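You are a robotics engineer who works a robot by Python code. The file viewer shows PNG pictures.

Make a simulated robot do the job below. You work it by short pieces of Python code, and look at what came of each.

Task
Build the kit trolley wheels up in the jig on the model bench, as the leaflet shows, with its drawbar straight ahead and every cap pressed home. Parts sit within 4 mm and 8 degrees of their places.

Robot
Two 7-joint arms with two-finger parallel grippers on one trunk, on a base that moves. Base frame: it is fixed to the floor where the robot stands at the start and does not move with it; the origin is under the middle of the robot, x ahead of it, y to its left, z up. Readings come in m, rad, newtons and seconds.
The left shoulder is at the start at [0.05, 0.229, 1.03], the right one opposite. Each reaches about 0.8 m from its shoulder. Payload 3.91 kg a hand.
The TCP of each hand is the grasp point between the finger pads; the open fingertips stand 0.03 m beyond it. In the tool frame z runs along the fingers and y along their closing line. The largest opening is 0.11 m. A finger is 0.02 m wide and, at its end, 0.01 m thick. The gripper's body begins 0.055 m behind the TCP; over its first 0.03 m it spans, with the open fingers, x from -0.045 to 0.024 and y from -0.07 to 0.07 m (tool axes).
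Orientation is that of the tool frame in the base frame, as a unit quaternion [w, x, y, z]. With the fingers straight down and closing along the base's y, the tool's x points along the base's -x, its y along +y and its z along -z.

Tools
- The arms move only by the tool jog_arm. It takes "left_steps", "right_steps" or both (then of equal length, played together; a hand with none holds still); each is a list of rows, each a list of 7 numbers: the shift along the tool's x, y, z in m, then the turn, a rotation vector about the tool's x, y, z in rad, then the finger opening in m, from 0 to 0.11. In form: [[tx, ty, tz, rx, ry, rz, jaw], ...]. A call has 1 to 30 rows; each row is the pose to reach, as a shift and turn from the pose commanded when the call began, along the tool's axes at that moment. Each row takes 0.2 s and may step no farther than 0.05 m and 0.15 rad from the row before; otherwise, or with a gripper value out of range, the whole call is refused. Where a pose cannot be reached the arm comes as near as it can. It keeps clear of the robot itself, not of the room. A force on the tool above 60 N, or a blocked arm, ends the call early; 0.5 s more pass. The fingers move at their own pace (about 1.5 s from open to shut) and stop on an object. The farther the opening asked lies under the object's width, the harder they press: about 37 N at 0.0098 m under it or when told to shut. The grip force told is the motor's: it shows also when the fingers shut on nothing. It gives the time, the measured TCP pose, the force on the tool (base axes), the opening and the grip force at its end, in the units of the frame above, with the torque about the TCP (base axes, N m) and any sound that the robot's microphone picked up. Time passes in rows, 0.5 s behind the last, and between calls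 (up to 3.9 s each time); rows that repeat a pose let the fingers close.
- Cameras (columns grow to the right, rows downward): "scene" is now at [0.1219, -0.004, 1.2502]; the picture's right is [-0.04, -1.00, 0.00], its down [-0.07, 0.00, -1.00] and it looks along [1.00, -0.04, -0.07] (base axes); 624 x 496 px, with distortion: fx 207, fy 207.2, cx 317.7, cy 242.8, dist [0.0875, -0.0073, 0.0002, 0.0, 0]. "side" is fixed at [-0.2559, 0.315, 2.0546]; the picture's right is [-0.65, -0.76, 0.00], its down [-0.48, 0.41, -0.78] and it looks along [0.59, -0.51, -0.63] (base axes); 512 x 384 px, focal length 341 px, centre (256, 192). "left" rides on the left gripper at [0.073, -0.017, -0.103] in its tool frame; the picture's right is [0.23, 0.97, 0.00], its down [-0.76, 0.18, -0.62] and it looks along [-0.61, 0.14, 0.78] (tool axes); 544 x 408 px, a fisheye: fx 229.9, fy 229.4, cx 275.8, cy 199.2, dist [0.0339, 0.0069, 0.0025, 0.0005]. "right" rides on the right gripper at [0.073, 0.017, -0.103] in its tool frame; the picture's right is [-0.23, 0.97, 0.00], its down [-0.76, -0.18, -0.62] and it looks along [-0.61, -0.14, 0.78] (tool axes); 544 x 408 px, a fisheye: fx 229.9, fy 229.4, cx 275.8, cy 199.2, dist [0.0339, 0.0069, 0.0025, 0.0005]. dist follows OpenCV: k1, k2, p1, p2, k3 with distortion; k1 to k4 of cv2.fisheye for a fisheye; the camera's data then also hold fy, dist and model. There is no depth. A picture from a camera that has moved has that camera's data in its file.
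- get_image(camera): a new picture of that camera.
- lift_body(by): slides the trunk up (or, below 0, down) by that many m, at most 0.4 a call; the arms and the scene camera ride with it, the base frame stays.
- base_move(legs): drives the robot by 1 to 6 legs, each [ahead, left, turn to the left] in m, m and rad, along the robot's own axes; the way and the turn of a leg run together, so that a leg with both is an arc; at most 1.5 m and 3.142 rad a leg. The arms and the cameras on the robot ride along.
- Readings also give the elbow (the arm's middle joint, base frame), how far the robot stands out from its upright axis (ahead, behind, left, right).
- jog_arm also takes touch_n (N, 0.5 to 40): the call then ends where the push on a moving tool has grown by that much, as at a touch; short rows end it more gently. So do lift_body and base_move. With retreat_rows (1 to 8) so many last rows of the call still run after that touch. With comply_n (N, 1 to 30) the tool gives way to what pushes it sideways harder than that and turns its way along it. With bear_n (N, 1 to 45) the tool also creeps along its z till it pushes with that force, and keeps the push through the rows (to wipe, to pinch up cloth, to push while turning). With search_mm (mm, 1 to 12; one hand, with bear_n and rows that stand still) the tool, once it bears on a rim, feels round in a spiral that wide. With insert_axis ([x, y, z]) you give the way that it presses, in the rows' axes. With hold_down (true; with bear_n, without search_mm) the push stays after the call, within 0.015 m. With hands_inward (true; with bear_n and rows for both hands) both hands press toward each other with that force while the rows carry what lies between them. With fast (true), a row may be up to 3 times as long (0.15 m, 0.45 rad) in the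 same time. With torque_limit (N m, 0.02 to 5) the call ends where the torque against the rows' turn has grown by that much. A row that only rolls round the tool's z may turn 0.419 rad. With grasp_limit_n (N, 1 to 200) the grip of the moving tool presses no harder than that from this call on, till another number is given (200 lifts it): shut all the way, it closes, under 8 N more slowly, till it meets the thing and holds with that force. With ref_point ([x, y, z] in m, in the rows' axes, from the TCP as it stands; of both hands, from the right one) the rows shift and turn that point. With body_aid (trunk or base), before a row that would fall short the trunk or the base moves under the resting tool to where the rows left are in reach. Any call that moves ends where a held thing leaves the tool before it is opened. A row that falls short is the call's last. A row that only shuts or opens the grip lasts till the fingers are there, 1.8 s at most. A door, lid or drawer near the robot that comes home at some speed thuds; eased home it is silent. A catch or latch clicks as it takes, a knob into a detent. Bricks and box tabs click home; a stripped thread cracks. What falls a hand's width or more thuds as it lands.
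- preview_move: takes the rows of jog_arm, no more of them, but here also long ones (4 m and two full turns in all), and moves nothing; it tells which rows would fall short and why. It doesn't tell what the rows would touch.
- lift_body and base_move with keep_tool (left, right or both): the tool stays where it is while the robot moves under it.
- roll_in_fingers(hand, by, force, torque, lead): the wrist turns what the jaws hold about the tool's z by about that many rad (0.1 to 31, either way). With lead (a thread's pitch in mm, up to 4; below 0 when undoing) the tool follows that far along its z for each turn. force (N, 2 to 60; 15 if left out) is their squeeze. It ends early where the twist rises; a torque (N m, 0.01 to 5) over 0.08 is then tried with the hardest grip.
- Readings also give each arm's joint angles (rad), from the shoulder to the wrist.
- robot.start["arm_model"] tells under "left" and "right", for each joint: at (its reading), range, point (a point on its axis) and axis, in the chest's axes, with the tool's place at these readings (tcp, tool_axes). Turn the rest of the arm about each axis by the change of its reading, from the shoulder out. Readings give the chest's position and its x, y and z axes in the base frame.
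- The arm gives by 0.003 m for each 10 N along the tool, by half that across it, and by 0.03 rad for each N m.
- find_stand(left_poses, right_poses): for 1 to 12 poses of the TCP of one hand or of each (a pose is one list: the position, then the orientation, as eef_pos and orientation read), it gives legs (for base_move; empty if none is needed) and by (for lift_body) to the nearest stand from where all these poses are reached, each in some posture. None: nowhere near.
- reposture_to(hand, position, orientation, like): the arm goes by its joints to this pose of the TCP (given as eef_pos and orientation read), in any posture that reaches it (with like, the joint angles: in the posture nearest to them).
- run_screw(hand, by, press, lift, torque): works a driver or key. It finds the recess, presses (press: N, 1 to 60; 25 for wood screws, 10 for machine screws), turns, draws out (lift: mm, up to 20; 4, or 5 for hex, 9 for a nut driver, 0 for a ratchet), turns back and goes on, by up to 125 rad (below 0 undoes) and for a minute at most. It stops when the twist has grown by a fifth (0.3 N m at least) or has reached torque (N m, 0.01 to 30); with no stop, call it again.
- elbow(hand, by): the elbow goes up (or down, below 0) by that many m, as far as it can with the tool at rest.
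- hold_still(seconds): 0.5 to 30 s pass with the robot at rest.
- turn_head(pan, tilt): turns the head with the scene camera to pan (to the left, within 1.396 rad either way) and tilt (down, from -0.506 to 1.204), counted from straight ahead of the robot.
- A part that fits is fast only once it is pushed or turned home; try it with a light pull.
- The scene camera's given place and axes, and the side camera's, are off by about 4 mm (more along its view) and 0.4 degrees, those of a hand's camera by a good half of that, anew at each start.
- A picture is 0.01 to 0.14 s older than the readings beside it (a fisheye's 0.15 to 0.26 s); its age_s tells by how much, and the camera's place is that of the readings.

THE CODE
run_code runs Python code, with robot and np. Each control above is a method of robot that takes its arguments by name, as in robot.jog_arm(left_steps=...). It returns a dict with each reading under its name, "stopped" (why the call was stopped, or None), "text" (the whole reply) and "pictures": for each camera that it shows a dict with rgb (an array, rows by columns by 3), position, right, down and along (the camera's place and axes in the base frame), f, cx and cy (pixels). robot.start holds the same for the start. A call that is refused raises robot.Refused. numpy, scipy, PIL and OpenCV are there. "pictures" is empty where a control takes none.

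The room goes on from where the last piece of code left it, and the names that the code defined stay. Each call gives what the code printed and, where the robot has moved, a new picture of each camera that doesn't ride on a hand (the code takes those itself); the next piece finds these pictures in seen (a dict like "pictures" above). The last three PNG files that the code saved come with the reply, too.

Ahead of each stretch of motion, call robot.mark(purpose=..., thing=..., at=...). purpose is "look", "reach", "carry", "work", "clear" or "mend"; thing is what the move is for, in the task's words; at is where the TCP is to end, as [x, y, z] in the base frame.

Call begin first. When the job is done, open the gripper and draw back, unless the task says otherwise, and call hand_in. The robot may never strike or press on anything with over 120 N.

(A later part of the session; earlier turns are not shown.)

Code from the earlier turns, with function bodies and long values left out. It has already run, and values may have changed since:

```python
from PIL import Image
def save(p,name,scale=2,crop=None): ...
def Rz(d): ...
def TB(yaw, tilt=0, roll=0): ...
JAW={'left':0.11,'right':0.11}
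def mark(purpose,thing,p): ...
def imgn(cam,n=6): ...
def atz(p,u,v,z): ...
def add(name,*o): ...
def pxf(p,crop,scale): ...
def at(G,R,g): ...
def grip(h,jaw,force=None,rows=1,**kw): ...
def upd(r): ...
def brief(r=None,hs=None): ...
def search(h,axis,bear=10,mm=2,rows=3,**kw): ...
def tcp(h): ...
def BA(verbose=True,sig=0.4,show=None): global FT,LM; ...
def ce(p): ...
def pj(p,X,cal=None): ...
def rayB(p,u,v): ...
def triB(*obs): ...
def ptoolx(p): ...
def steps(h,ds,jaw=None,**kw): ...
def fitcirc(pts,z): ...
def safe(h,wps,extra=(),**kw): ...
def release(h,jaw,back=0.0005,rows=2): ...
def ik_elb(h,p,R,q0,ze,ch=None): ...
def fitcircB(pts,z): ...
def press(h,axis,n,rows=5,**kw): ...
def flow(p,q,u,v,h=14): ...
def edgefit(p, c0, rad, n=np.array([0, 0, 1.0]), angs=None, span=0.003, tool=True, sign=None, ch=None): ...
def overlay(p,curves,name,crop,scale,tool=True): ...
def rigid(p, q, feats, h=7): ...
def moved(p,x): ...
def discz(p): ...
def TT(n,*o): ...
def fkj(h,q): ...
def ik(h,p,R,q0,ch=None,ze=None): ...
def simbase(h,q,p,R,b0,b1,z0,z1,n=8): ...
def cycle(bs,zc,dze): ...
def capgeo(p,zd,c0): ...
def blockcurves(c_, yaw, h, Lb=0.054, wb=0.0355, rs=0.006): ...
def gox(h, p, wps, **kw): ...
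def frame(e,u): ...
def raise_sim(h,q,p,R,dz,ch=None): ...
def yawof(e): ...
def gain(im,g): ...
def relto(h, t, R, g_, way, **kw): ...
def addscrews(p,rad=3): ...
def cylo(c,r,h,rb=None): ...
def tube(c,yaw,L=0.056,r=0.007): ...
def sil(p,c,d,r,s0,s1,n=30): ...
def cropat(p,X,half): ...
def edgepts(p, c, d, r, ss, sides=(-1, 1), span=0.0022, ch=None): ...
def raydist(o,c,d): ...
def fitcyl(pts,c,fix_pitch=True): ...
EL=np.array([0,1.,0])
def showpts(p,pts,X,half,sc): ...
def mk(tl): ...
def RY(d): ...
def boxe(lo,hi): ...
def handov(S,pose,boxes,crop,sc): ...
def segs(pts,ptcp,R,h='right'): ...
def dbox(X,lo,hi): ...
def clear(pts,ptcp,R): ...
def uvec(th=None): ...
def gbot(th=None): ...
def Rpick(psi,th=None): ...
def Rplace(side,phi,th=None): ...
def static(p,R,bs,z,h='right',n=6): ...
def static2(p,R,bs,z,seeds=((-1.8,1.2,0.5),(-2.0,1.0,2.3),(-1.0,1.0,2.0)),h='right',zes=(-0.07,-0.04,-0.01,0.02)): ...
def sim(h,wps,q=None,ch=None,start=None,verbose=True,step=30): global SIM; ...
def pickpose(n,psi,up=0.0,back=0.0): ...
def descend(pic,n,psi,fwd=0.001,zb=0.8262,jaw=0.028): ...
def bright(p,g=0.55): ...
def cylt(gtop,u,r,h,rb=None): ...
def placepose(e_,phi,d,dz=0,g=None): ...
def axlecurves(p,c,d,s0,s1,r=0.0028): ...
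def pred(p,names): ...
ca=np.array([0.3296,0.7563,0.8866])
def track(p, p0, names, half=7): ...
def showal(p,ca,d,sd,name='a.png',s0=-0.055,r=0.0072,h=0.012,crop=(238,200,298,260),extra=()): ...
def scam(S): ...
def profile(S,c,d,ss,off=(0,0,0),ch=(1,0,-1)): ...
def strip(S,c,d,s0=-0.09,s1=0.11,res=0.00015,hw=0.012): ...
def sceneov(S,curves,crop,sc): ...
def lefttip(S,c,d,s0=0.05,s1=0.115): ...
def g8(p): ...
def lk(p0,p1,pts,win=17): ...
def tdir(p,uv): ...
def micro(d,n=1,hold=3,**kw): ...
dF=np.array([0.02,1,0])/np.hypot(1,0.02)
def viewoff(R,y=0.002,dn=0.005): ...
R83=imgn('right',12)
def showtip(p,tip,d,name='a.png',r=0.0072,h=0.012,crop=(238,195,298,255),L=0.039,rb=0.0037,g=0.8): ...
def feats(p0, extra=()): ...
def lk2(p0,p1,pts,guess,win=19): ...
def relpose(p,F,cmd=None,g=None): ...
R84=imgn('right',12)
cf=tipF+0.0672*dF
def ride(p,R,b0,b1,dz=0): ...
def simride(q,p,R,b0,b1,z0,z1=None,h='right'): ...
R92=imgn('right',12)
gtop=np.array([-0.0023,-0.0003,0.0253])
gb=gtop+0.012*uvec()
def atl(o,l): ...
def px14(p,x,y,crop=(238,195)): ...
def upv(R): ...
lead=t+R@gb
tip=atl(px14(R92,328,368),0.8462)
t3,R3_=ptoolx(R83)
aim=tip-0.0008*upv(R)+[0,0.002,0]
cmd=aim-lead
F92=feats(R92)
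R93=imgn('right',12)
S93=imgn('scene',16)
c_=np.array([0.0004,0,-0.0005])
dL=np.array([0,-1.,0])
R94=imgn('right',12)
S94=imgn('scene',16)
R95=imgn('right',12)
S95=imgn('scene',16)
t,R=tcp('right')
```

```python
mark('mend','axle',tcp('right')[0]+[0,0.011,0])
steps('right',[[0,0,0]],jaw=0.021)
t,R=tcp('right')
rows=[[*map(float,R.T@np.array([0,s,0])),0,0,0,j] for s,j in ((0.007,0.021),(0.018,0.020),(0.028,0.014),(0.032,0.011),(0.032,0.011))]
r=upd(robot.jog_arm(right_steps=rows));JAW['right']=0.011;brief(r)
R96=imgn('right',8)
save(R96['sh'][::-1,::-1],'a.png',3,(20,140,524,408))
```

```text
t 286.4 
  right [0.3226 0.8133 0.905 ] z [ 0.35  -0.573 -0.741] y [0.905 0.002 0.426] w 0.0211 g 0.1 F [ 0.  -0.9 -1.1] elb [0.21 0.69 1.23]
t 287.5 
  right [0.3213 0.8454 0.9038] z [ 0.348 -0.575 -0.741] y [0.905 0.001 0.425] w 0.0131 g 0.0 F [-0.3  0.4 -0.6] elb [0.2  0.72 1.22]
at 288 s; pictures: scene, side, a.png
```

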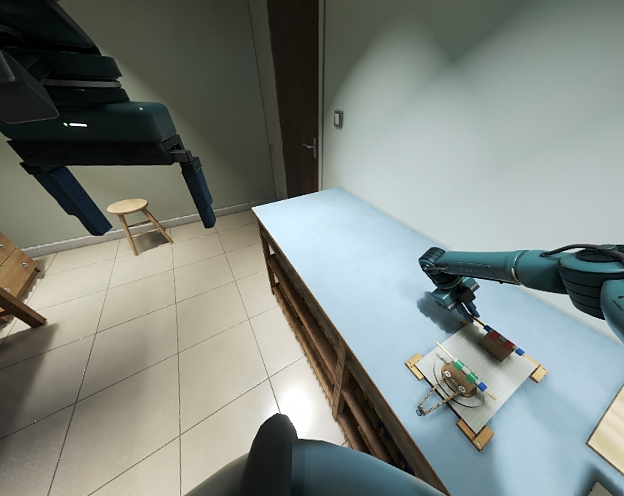

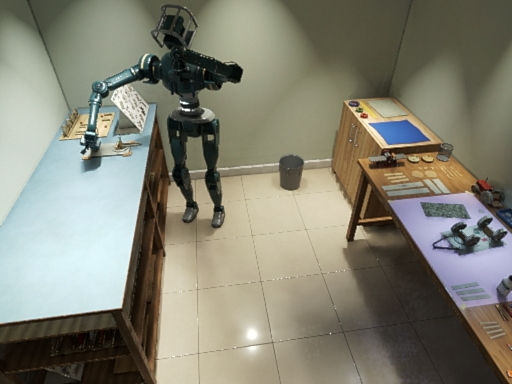

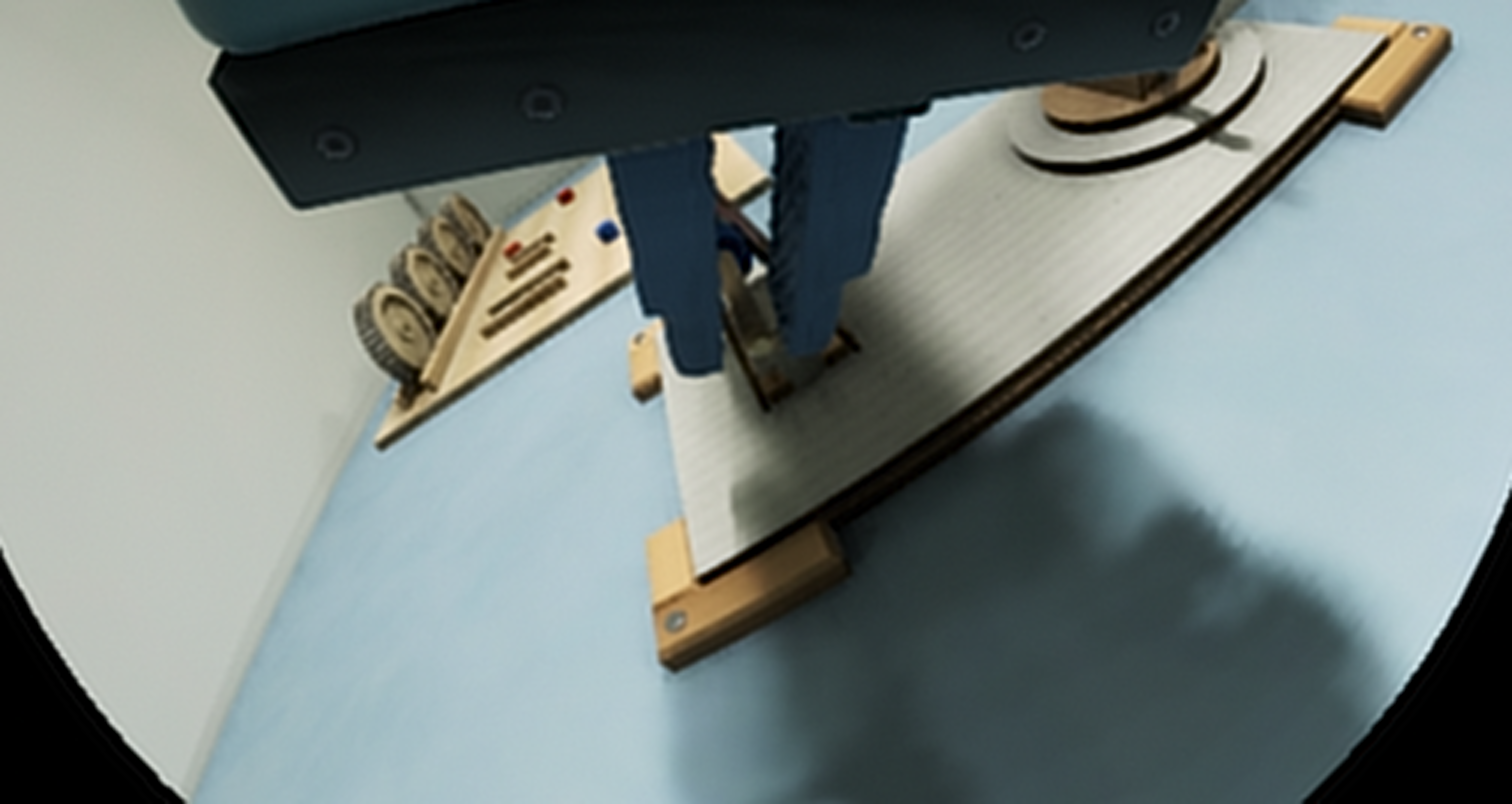

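```python
grip('right',0.0,force=8)
steps('right',[[0,-s,0.0004] for s in (0.002,0.005,0.009,0.013,0.017,0.0195,0.0205)],touch_n=2.5)
S97=imgn('scene',16)
Image.fromarray(np.vstack([strip(S,ca,EL) for S in (S95,S97)])).save('b.png')
```

```text
t 288.3 
  right [0.3218 0.8451 0.9038] z [ 0.348 -0.574 -0.741] y [ 0.905 -0.     0.425] w 0.0052 g 20.4 F [ 0.1  0.3 -0.7] elb [0.2  0.72 1.22]
t 290.1 
  right [0.3224 0.825  0.9045] z [ 0.348 -0.573 -0.742] y [ 0.905 -0.     0.425] w 0.0057 g 8.2 F [-0.4  0.   0.1] elb [0.2  0.7  1.23]
at 290 s; pictures: scene, side, b.png
```

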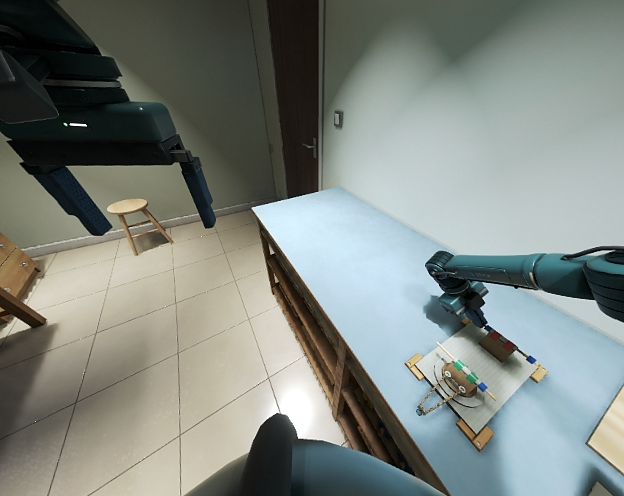

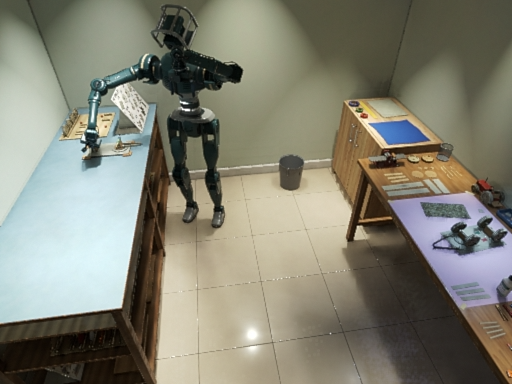

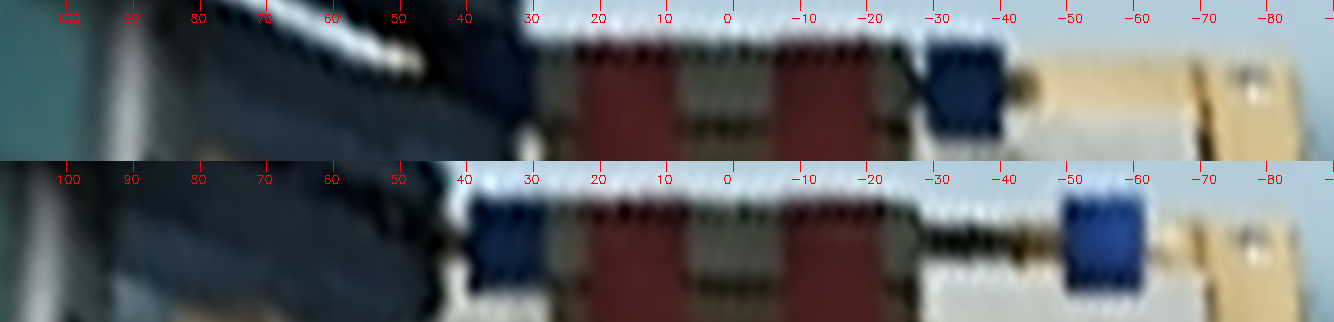

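```python
steps('right',[[0,0,0]],jaw=0.016)
t,R=tcp('right');R0=TB(-90,0)
w=[(t+[-0.008,0.012,0.02],R,0.016),(np.array([0.325,0.80,0.95]),RY(-12)@TB(-90,20),0.012),(np.array([0.3296,0.69,0.945]),TB(-90,3),0.0105),(np.array([0.3296,0.670,0.925]),R0,0.0105),(np.array([0.3296,0.672,0.9105]),R0,0.0105)]
q=sim('right',w+[(np.array([0.3296,0.7065,0.9105]),R0,0.01)])
for psi in (-70,-82):
    ph,Rp=pickpose('b1',psi,0.022,0.012)
    w2=[(np.array([0.332,0.695,0.945]),R0,0.015),(np.array([0.375,0.62,0.96]),TB(-170,-15),0.028),(ph+[-0.003,0.025,0.035],Rpick(psi,45),0.028),(ph,Rp,0.028),(*pickpose('b1',psi),0.028)]
    sim('right',w2,q=q,start=(np.array([0.3296,0.7065,0.9105]),R0))
mark('mend','blue spacer',[0.3296,0.7065,0.9105])
safe('right',w,v=0.035,blend=0.02,hold=2)
R98=imgn('right',10)
save(R98['sh'][::-1,::-1],'a.png',3,(20,140,524,408));pred(R98,['sBR','sFR'])
```

```text
t 291.1 
  right [0.3224 0.8249 0.9045] z [ 0.347 -0.574 -0.742] y [ 0.906 -0.001  0.424] w 0.0158 g 0.0 F [0.3 0.2 0.1] elb [0.2  0.7  1.23]
right err 0.0000 {'leaf': 0.082, 'wall': 0.344, 'back': 0.294, 'bench': 0.101, 'obj': 0.063} margin 0.45 dq 0.11 q4 1.14 q6 0.96 q [ 1.45  1.57 -2.06  1.55 -1.55  0.96 -0.41] elb [0.21 0.49 1.27]
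right err 0.0000 {'leaf': 0.048, 'wall': 0.285, 'back': 0.247, 'bench': 0.028, 'obj': 0.018} margin 0.35 dq 0.13 q4 1.12 q6 0.93 q [ 1.05  1.27 -2.2   1.12 -1.94  1.23  2.65] elb [0.22 0.56 1.22]
right err 0.0000 {'leaf': 0.053, 'wall': 0.285, 'back': 0.231, 'bench': 0.028, 'obj': 0.021} margin 0.37 dq 0.13 q4 0.89 q6 0.93 q [ 1.01  1.18 -2.2   0.89 -1.68  1.28  2.57] elb [0.22 0.59 1.2 ]
right err 0.0000 {'leaf': 0.08, 'wall': 0.344, 'back': 0.294, 'bench': 0.1, 'obj': 0.063} margin 0.45 dq 0.11 q4 1.14 q6 0.95 q [ 1.44  1.66 -2.07  1.58 -1.57  0.95 -0.47] elb [0.2  0.46 1.28]
t 294.3 
  right [0.329  0.6718 0.9118] z [-0.002 -0.    -1.   ] y [ 1.    -0.    -0.002] w 0.0121 g 0.2 F [ 0.1 -0.4  0.2] elb [0.21 0.46 1.28]
sBR 535 460
sFR 1292 261
at 294 s; pictures: scene, side, a.png
```

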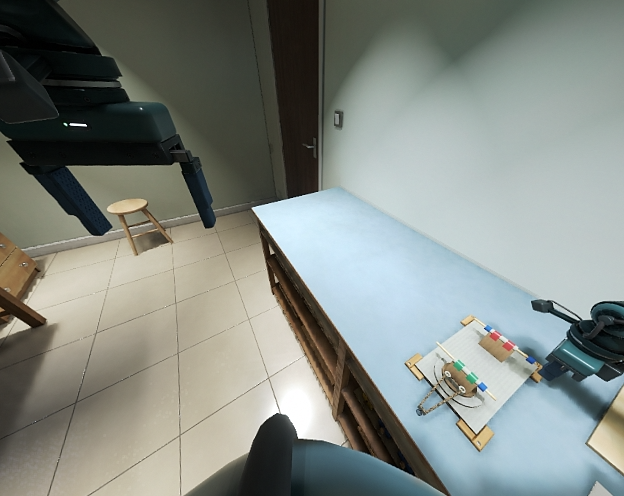

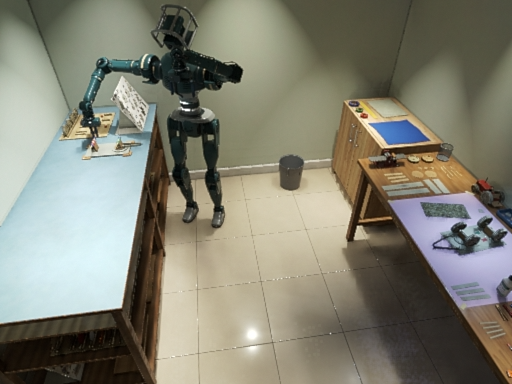

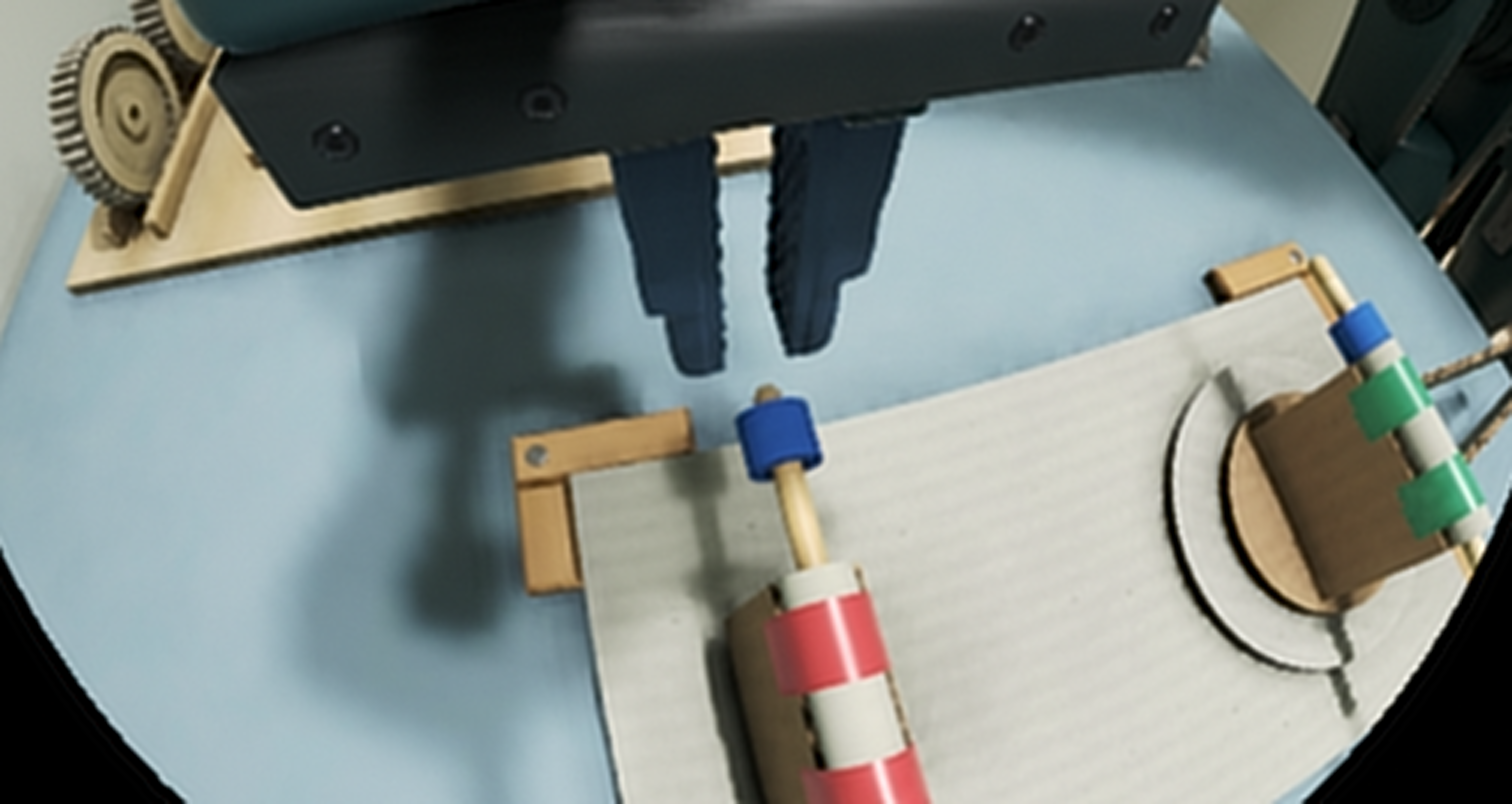

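```python
f=pxf(R98,(20,140),3);add('sBR',f(536,455));add('sFR',f(1296,257));add('w1',f(133,113));BA(verbose=False)
t,R=ptoolx(R98);tip=atz(*f(767,387),0.8868);m_=atz(*f(812,560),0.8868);so=atz(*f(772,401),0.893);si=atz(*f(786,466),0.893);te=atz(*f(820,567),0.8935)
print(t,tip,m_,so,si,te)
da=(tip[0]+m_[0])/2-t[0];dl=te[1]-0.0008-(si[1]-so[1])-0.0103-t[1];print(da,dl)
steps('right',[[da,0.001,-0.001],[da,0.003,-0.002],[da,0.006,-0.002]],jaw=0.0088)
steps('right',[[0,(dl-0.006)*k,0] for k in (0.12,0.25,0.4,0.55,0.7,0.83,0.93,1)],touch_n=2)
R99=imgn('right',10);S99=imgn('scene',12)
save(R99['sh'][::-1,::-1],'a.png',3,(20,140,524,408))
```

```text
[0.3294 0.6718 0.9101] [0.329  0.6899 0.8868] [0.3295 0.7261 0.8868] [0.3297 0.6955 0.893 ] [0.3303 0.7088 0.893 ] [0.3294 0.7286 0.8935]
-0.00010669564362209005 0.0324090217098193
t 295.3 
  right [0.329  0.6771 0.9079] z [-0.002 -0.001 -1.   ] y [ 1.     0.    -0.002] w 0.0102 g 0.0 F [-1.   0.1 -0.6] elb [0.2  0.47 1.28]
t 297.2 
  right [0.3288 0.704  0.908 ] z [-0.001 -0.001 -1.   ] y [ 1.    -0.    -0.001] w 0.0102 g 0.0 F [-0.3  1.2 -0.7] elb [0.21 0.49 1.27]
at 297 s; pictures: scene, side, a.png
```

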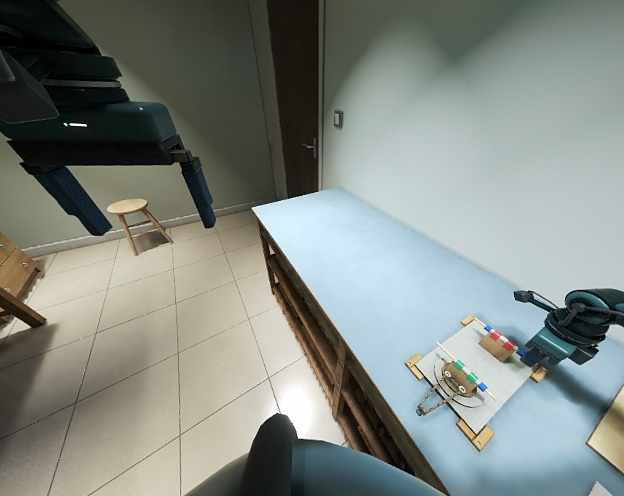

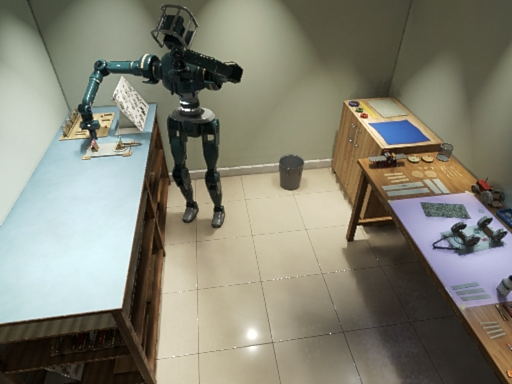

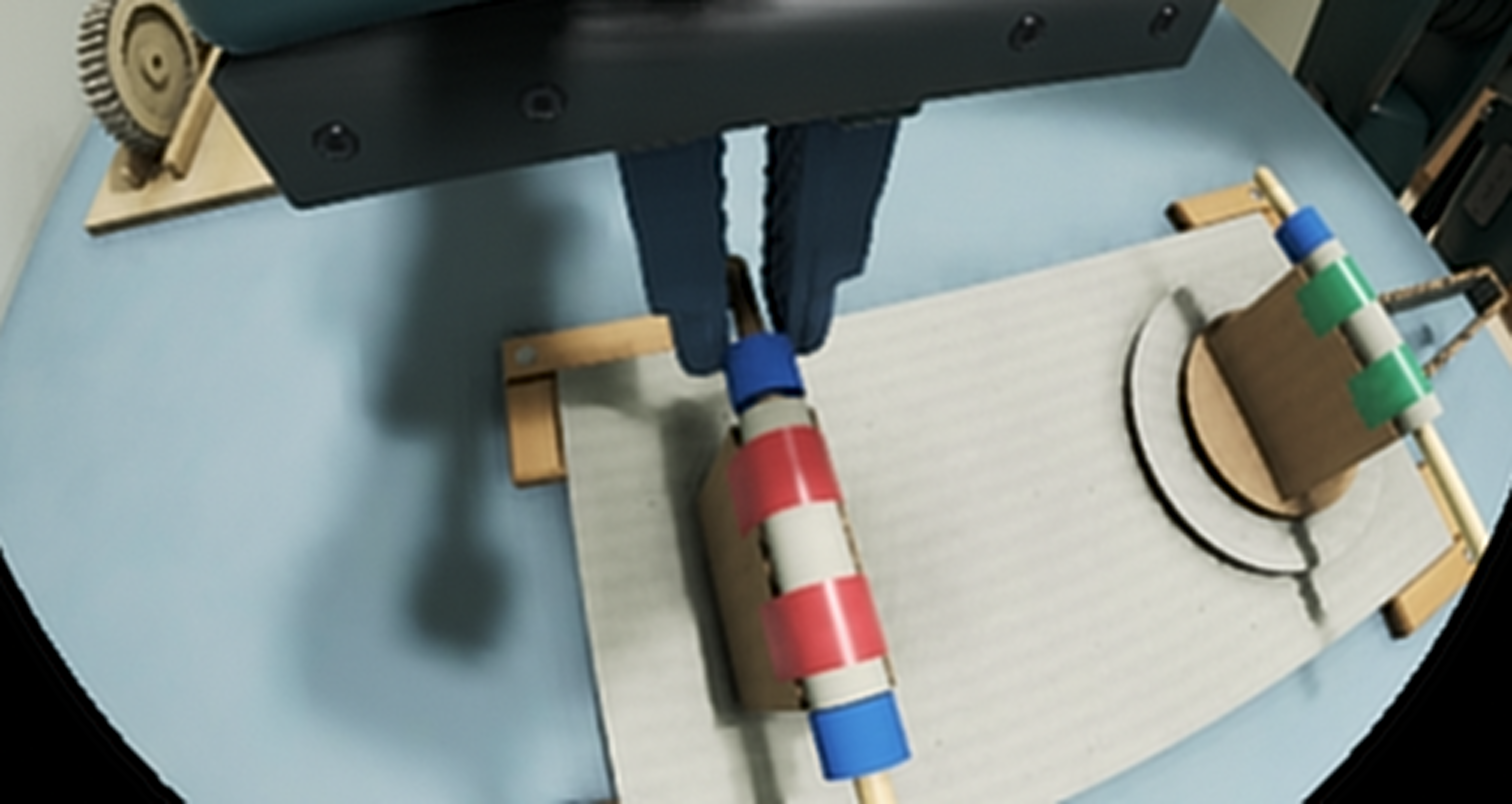

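```python
psi=-72;t,R=tcp('right')
ph,Rp=pickpose('b1',psi,0.022,0.012)
w=[(t+[0,-0.004,0.022],R,0.014),(np.array([0.335,0.69,0.95]),TB(-100,0),0.02),(np.array([0.375,0.62,0.96]),TB(-170,-15),0.030),(ph+[-0.003,0.025,0.035],Rpick(psi,45),0.030),(ph,Rp,0.030)]
mark('reach','blue spacer',pickpose('b1',psi)[0])
safe('right',w,v=0.04,blend=0.025,hold=2)
R100=imgn('right',8);S100=imgn('scene',12)
save(R100['sh'][::-1,::-1],'a.png',3,(20,140,524,408))
Image.fromarray(np.vstack([strip(S100,cf,dF),strip(S100,ca,EL)])).save('b.png')
pred(R100,['b1','red1','red2','red3','red4','w4','w3','w2','w1'])
```

```text
right err 0.0000 {'leaf': 0.059, 'wall': 0.288, 'back': 0.247, 'bench': 0.05, 'obj': 0.043} margin 0.36 dq 0.13 q4 1.18 q6 0.91 q [ 1.14  1.31 -2.2   1.18 -1.95  1.32  2.64] elb [0.22 0.56 1.23]
t 303.6 
  right [0.3962 0.5251 0.8775] z [ 0.254 -0.777 -0.576] y [-0.951 -0.31  -0.   ] w 0.0291 g 0.0 F [-0.4  0.   0.9] elb [0.22 0.55 1.23]
b1 730 318
red1 405 449
red2 935 649
red3 765 772
red4 579 779
w4 976 804
w3 1053 697
w2 1148 535
w1 1248 308
at 304 s; pictures: scene, side, a.png, b.png
```

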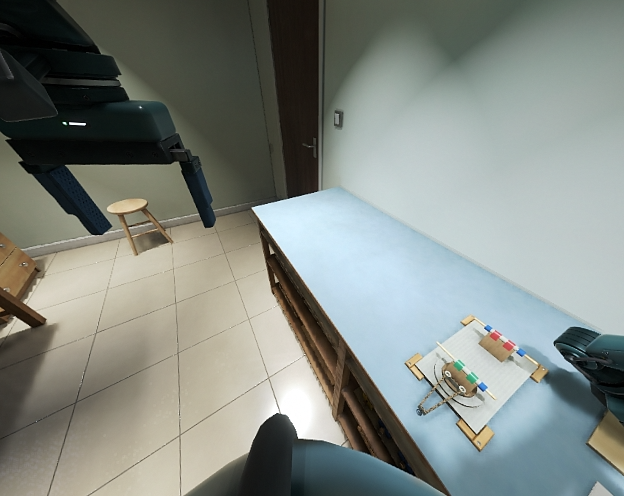

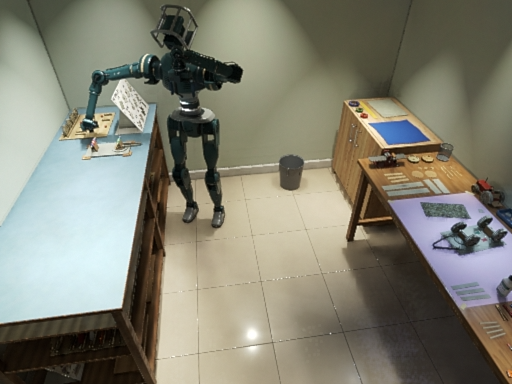

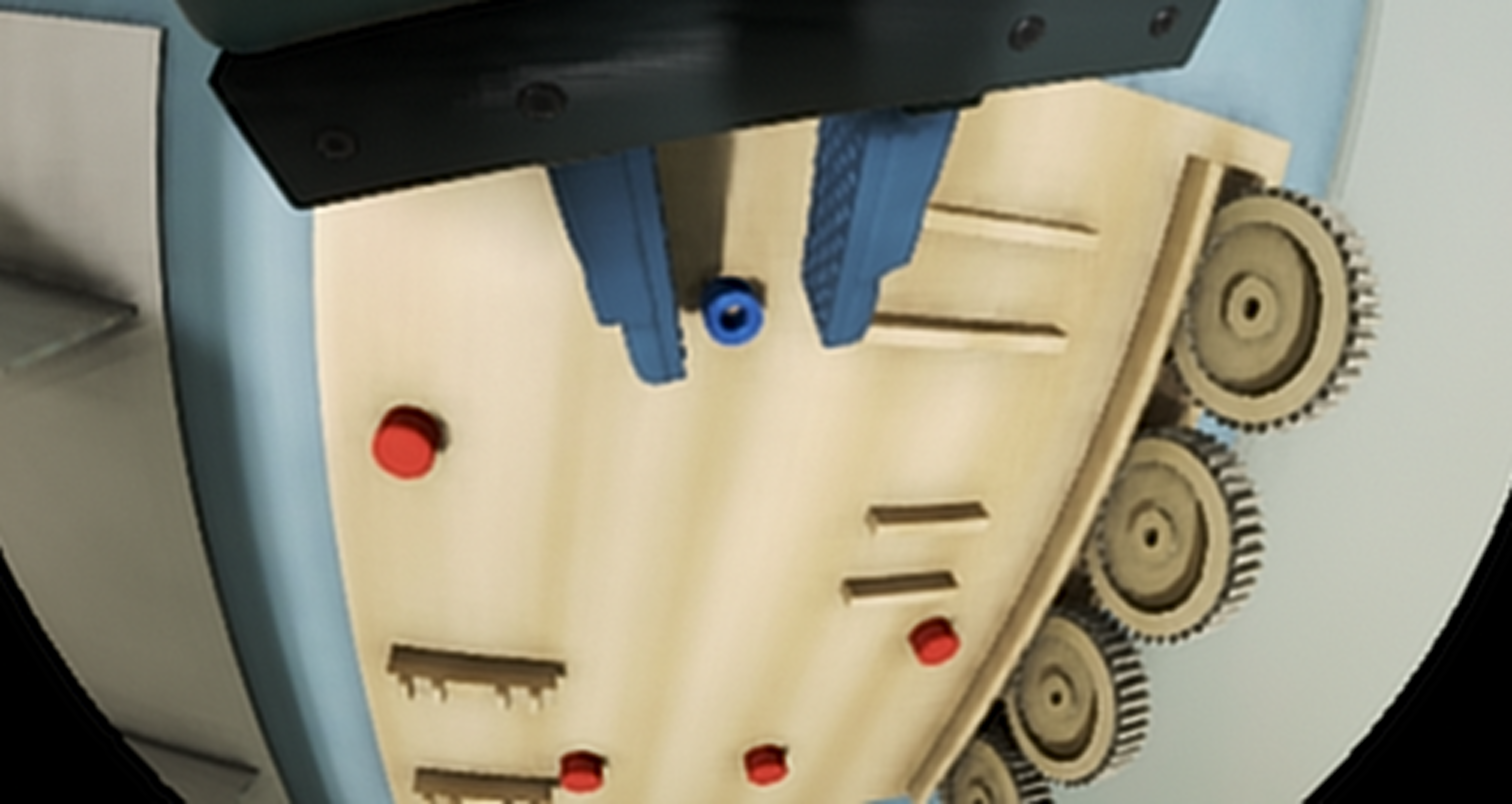

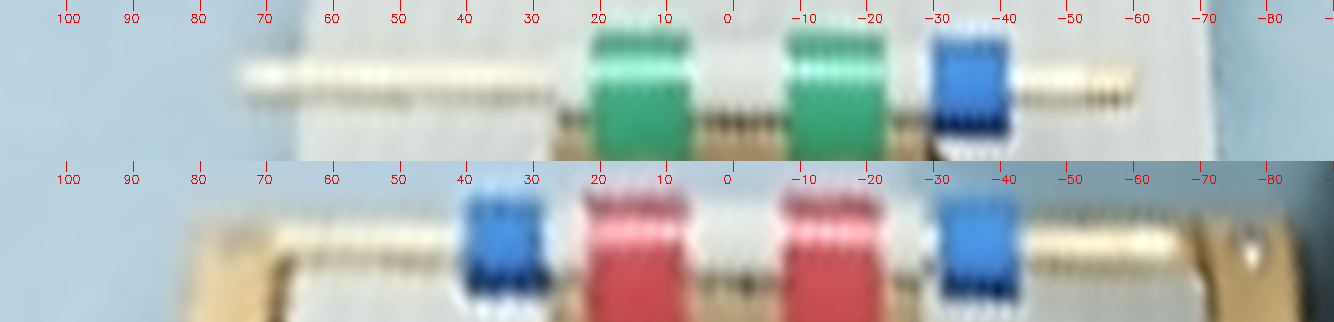

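```python
f=pxf(R100,(20,140),3)
add('b1',f(733,318));add('red1',f(402,449));add('red2',f(934,649));add('red3',f(765,773));add('red4',f(578,780));add('w3',f(1056,698));add('w2',f(1151,536));add('w1',f(1251,308))
BA(show=['b1','red1'])
descend(R100,'b1',psi,fwd=0.0005,jaw=0.025)
grip('right',0.0,force=15)
R101=imgn('right',12)
save(R101['sh'][::-1,::-1],'a.png',3,(20,140,524,408))
pred(R101,['b1','red1','red2','red3','w3','w2','w1'])
t,R=tcp('right')
tipFL=cf+0.0740*dF;dFL=-dF;phi=-20
Rq=Rz(-1.1)@Rplace(-1,phi);L=tipFL-0.013*dFL+viewoff(Rq,0.002,0.0048);pp=at(L,Rq,gb);print(tipFL)
w=[(t+[0,0.004,0.04],R,0),(np.array([0.37,0.64,0.975]),TB(-190,-22),0),(np.array([0.23,0.85,0.97]),RY(phi/2)@TB(-115,12),0),(pp+[0.004,0.012,0.022],Rplace(-1,phi,60),0),(pp,Rq,0)]
sim('right',w+[(at([0.17,0.786,0.8866],Rq,gb),Rq,0)])
```

```text
right [ 0.6  3.1 -2.7 -2.4  0.2 -2.6] +- [0.2 0.3 0.3 0.9 0.7 0.7]
b1       [0.4051 0.4946 0.838 ] [0.2 0.2 0.4] [0.3, 0.2, 1.1, 0.7, 0.1, 0.6, 0.2, 0.5]
red1     [0.3212 0.4428 0.8374] [0.2 0.3 0.4] [0.3, 0.8, 0.3, 0.5, 0.4, 0.2, 0.2, 0.4]
t 305.2 
  right [0.3991 0.5124 0.8544] z [ 0.254 -0.778 -0.575] y [-0.951 -0.31  -0.   ] w 0.0251 g 0.1 F [-0.   0.2  0. ] elb [0.22 0.57 1.22]
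t 306.6 
  right [0.399  0.5124 0.8544] z [ 0.251 -0.778 -0.576] y [-0.952 -0.307  0.001] w 0.0141 g 12.9 F [-0.1 -0.8 -0.6] elb [0.22 0.57 1.22]
b1 743 306
red1 366 458
red2 963 673
red3 775 804
w3 1090 721
w2 1200 547
w1 1314 295
[0.1707 0.8322 0.8866]
right err 0.0000 {'leaf': 0.051, 'wall': 0.301, 'back': 0.246, 'bench': 0.035, 'obj': 0.025} margin 0.34 dq 0.11 q4 1.12 q6 1.07 q [ 1.34  0.87 -2.01  1.61 -1.77  1.66  0.59] elb [0.2  0.7  1.22]
at 307 s; pictures: scene, side, a.png
```

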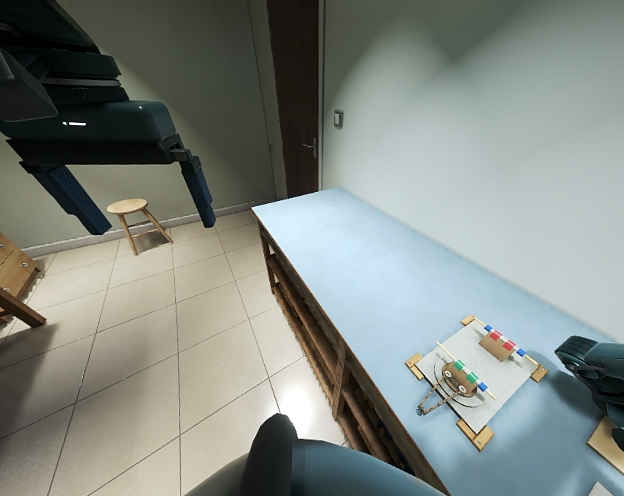

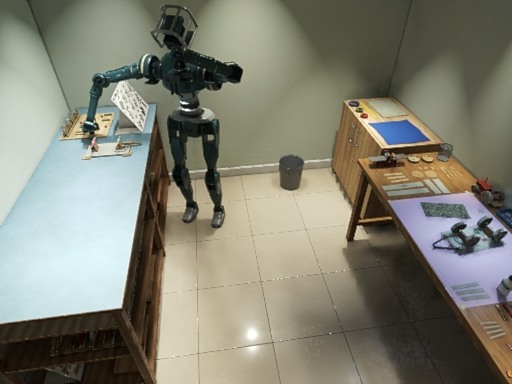

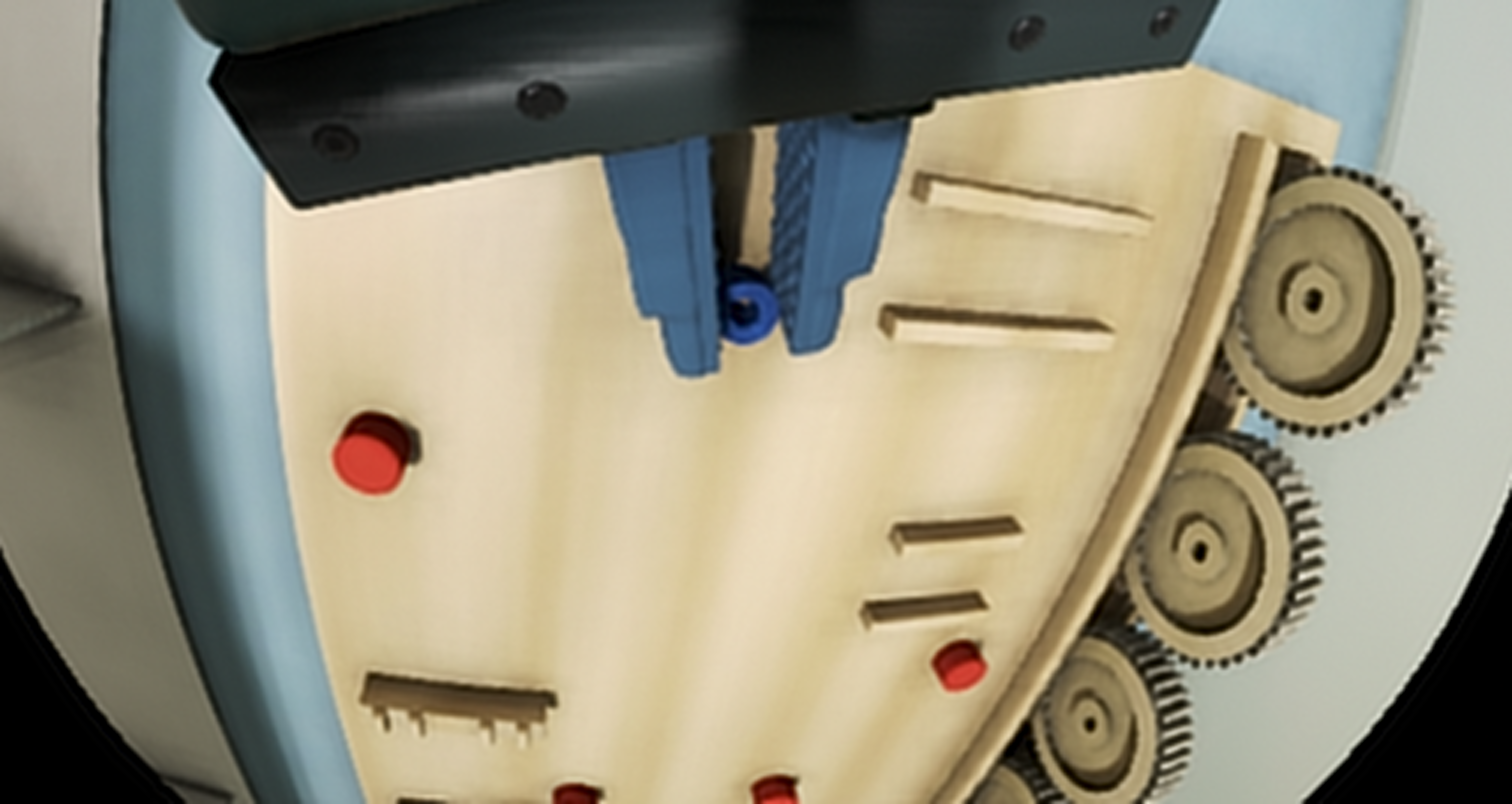

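```python
f=pxf(R101,(20,140),3)
add('red1',f(367,463));add('red2',f(961,674));add('w3',f(1090,724));add('w2',f(1200,551));add('w1',f(1313,299))
BA(verbose=False)
t,R=ptoolx(R101);gtop=R.T@(atz(*f(746,312),0.8384)-t);print(gtop);gtop[1]=-0.0003;gb=gtop+0.012*uvec()
pp=at(L,Rq,gb);w[-1]=(pp,Rq,0)
mark('carry','blue spacer',at([0.17,0.786,0.8866],Rq,gb))
safe('right',w,v=0.04,blend=0.03,hold=3)
R102=imgn('right',12);S102=imgn('scene',16)
save(R102['sh'][::-1,::-1],'a.png',3,(20,140,524,408))
pred(R102,['sBR','sBL','sFL','sFR','red1','w1','w2'])
```

```text
[-0.0011 -0.0004  0.0249]
right err 0.0000 {'leaf': 0.051, 'wall': 0.301, 'back': 0.246, 'bench': 0.035, 'obj': 0.025} margin 0.33 dq 0.11 q4 1.12 q6 1.07 q [ 1.32  0.71 -1.97  1.36 -1.72  1.68  0.48] elb [0.18 0.74 1.21]
t 313.8 
  right [0.1678 0.8739 0.9014] z [ 0.269 -0.579 -0.77 ] y [ 0.94  -0.016  0.341] w 0.0141 g 13.3 F [-0.3 -0.3  0.3] elb [0.18 0.74 1.21]
sBR 375 440
sBL 271 688
sFL 1041 301
sFR 848 175
red1 511 237
w1 247 380
w2 287 335
at 314 s; pictures: scene, side, a.png
```

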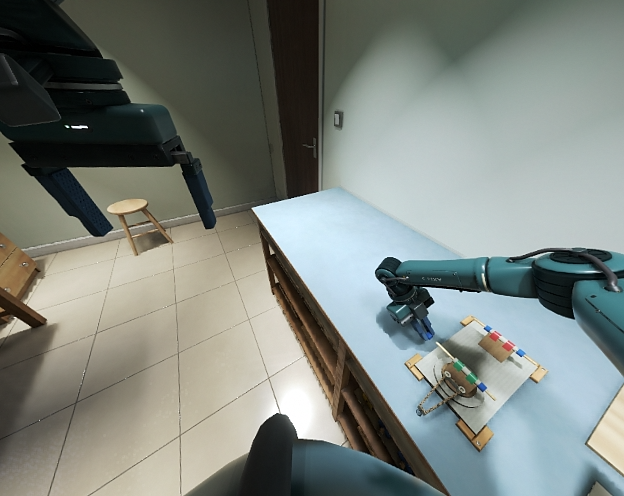

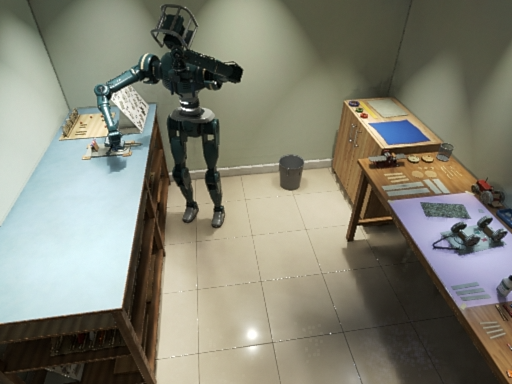

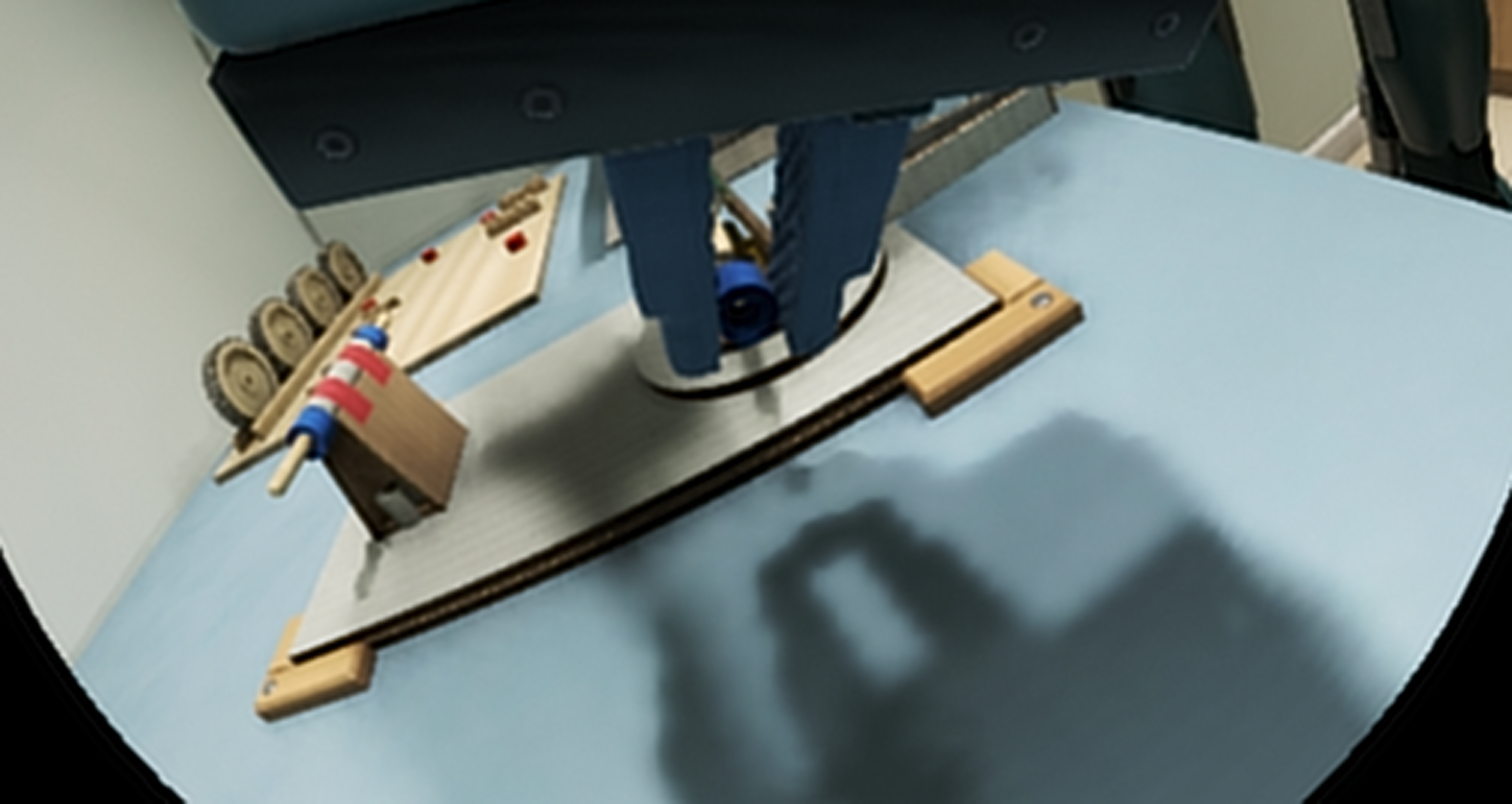

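```python
f=pxf(R102,(20,140),3);add('sBL',f(271,688));add('sFL',f(1042,300));add('w1',f(248,381));add('red1',f(514,238))
BA(show=['sBL','sFL','w1','red1'])
showtip(R102,tipFL,dFL)
Image.fromarray(np.vstack([strip(S102,cf,dF)])).save('b.png')
```

```text
right [ 0.6  3.2 -2.7 -2.3  0.3 -2.6] +- [0.2 0.2 0.3 0.9 0.7 0.7]
sFL      [0.0989 0.8413 0.8275] [0.3 0.3 0.4] [0.8, 0.3, 0.6, 0.1, 0.2, 0.2, 0.1, 0.1]
w1       [0.5615 0.5198 0.8662] [0.4 0.3 0.4] [0.6, 0.1, 0.2, 0.4, 0.3, 0.1, 0.1, 0.1]
red1     [0.3212 0.4428 0.8374] [0.2 0.3 0.4] [0.3, 0.5, 0.4, 0.2, 0.2, 0.4, 0.2, 0.4]
sBL      [0.3911 0.841  0.8276] [0.3 0.3 0.4] [0.1, 0.1, 0.1, 0.1, 0.1, 0.3, 0.3, 0.1]
lead [0.1736 0.8466 0.8822] axis [-0.0169 -0.9999  0.0022] reading [0.1738 0.8466 0.8828]
at 314 s; pictures: a.png, b.png
```

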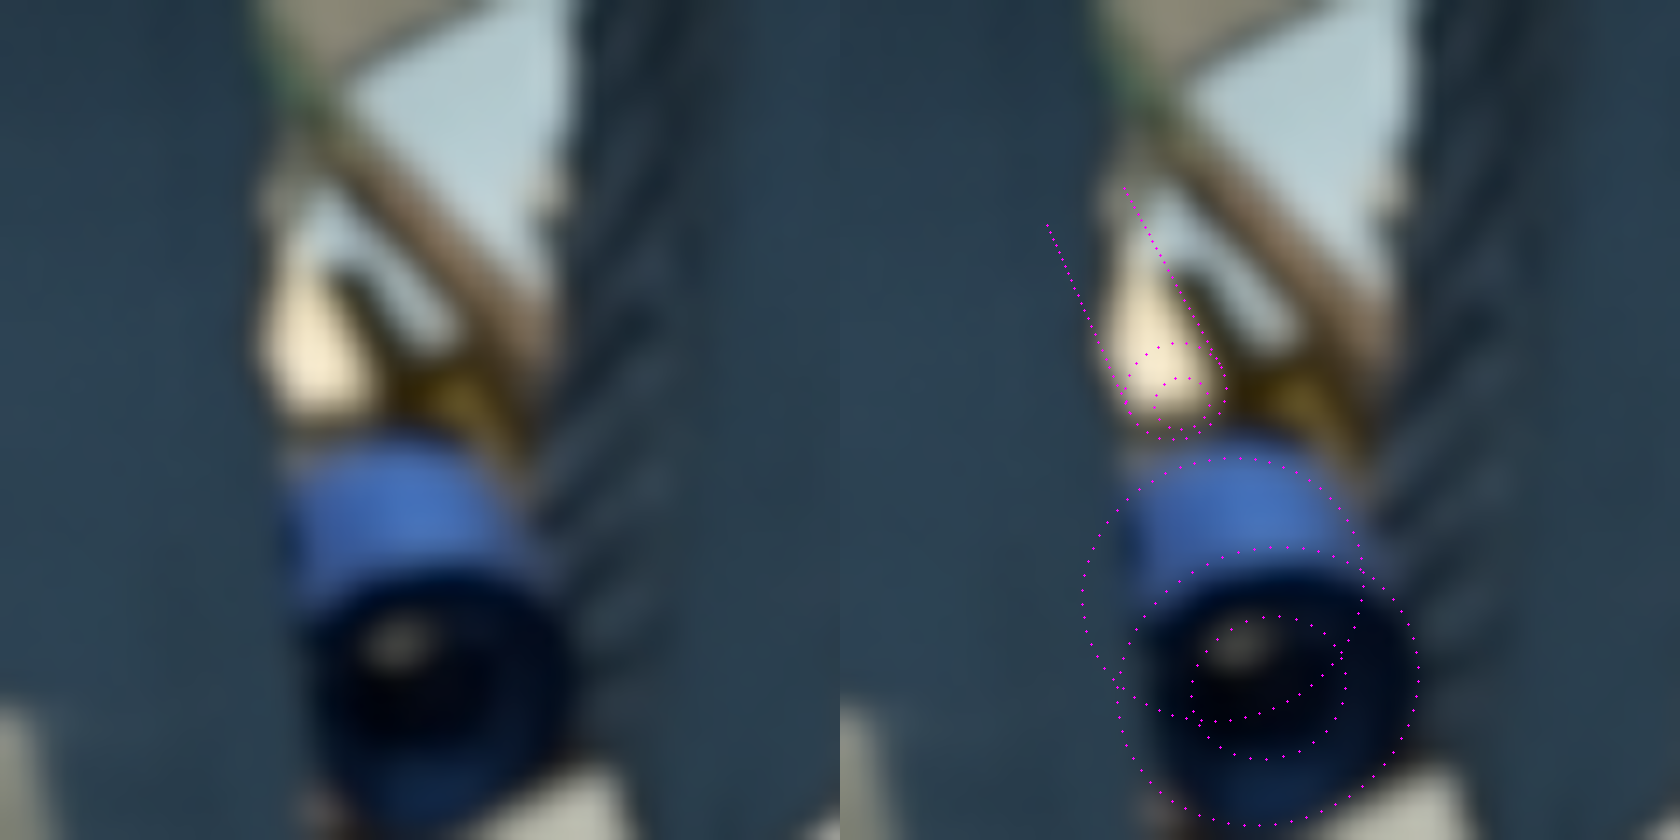

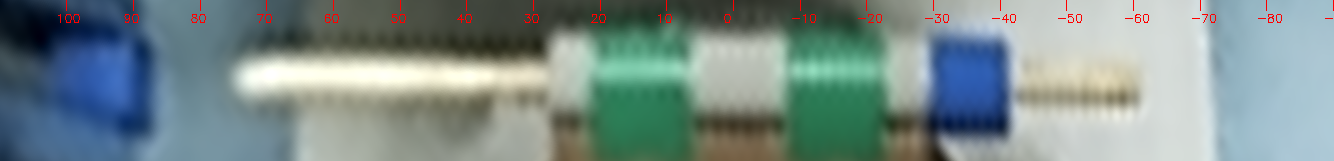

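```python
import inspect
print(brief() if callable(brief) else '')
```

```text
  right [0.1678 0.8739 0.9014] z [ 0.269 -0.579 -0.77 ] y [ 0.94  -0.016  0.341] w 0.0141 g 13.3 F [-0.3 -0.3  0.3] elb [0.18 0.74 1.21]
None
at 314 s; pictures: none, as the robot has not moved
```

```python
showtip(R102,tipFL,dFL)
print(tipFL,dFL,dF)
tip=atl(px14(R102,332,400),0.8325);print(tip)
t,R=ptoolx(R102);print(t+R@gb,R@uvec(),upv(R))
Image.fromarray(strip(S102,cf,dF)).save('b.png')
```

```text
lead [0.1736 0.8466 0.8822] axis [-0.0169 -0.9999  0.0022] reading [0.1738 0.8466 0.8828]
[0.1707 0.8322 0.8866] [-0.02   -0.9998 -0.    ] [0.02   0.9998 0.    ]
[0.1711 0.8325 0.8872]
[0.1736 0.8466 0.8822] [-0.0169 -0.9999  0.0022] [-0.3411  0.0078  0.94  ]
at 314 s; pictures: a.png, b.png
```

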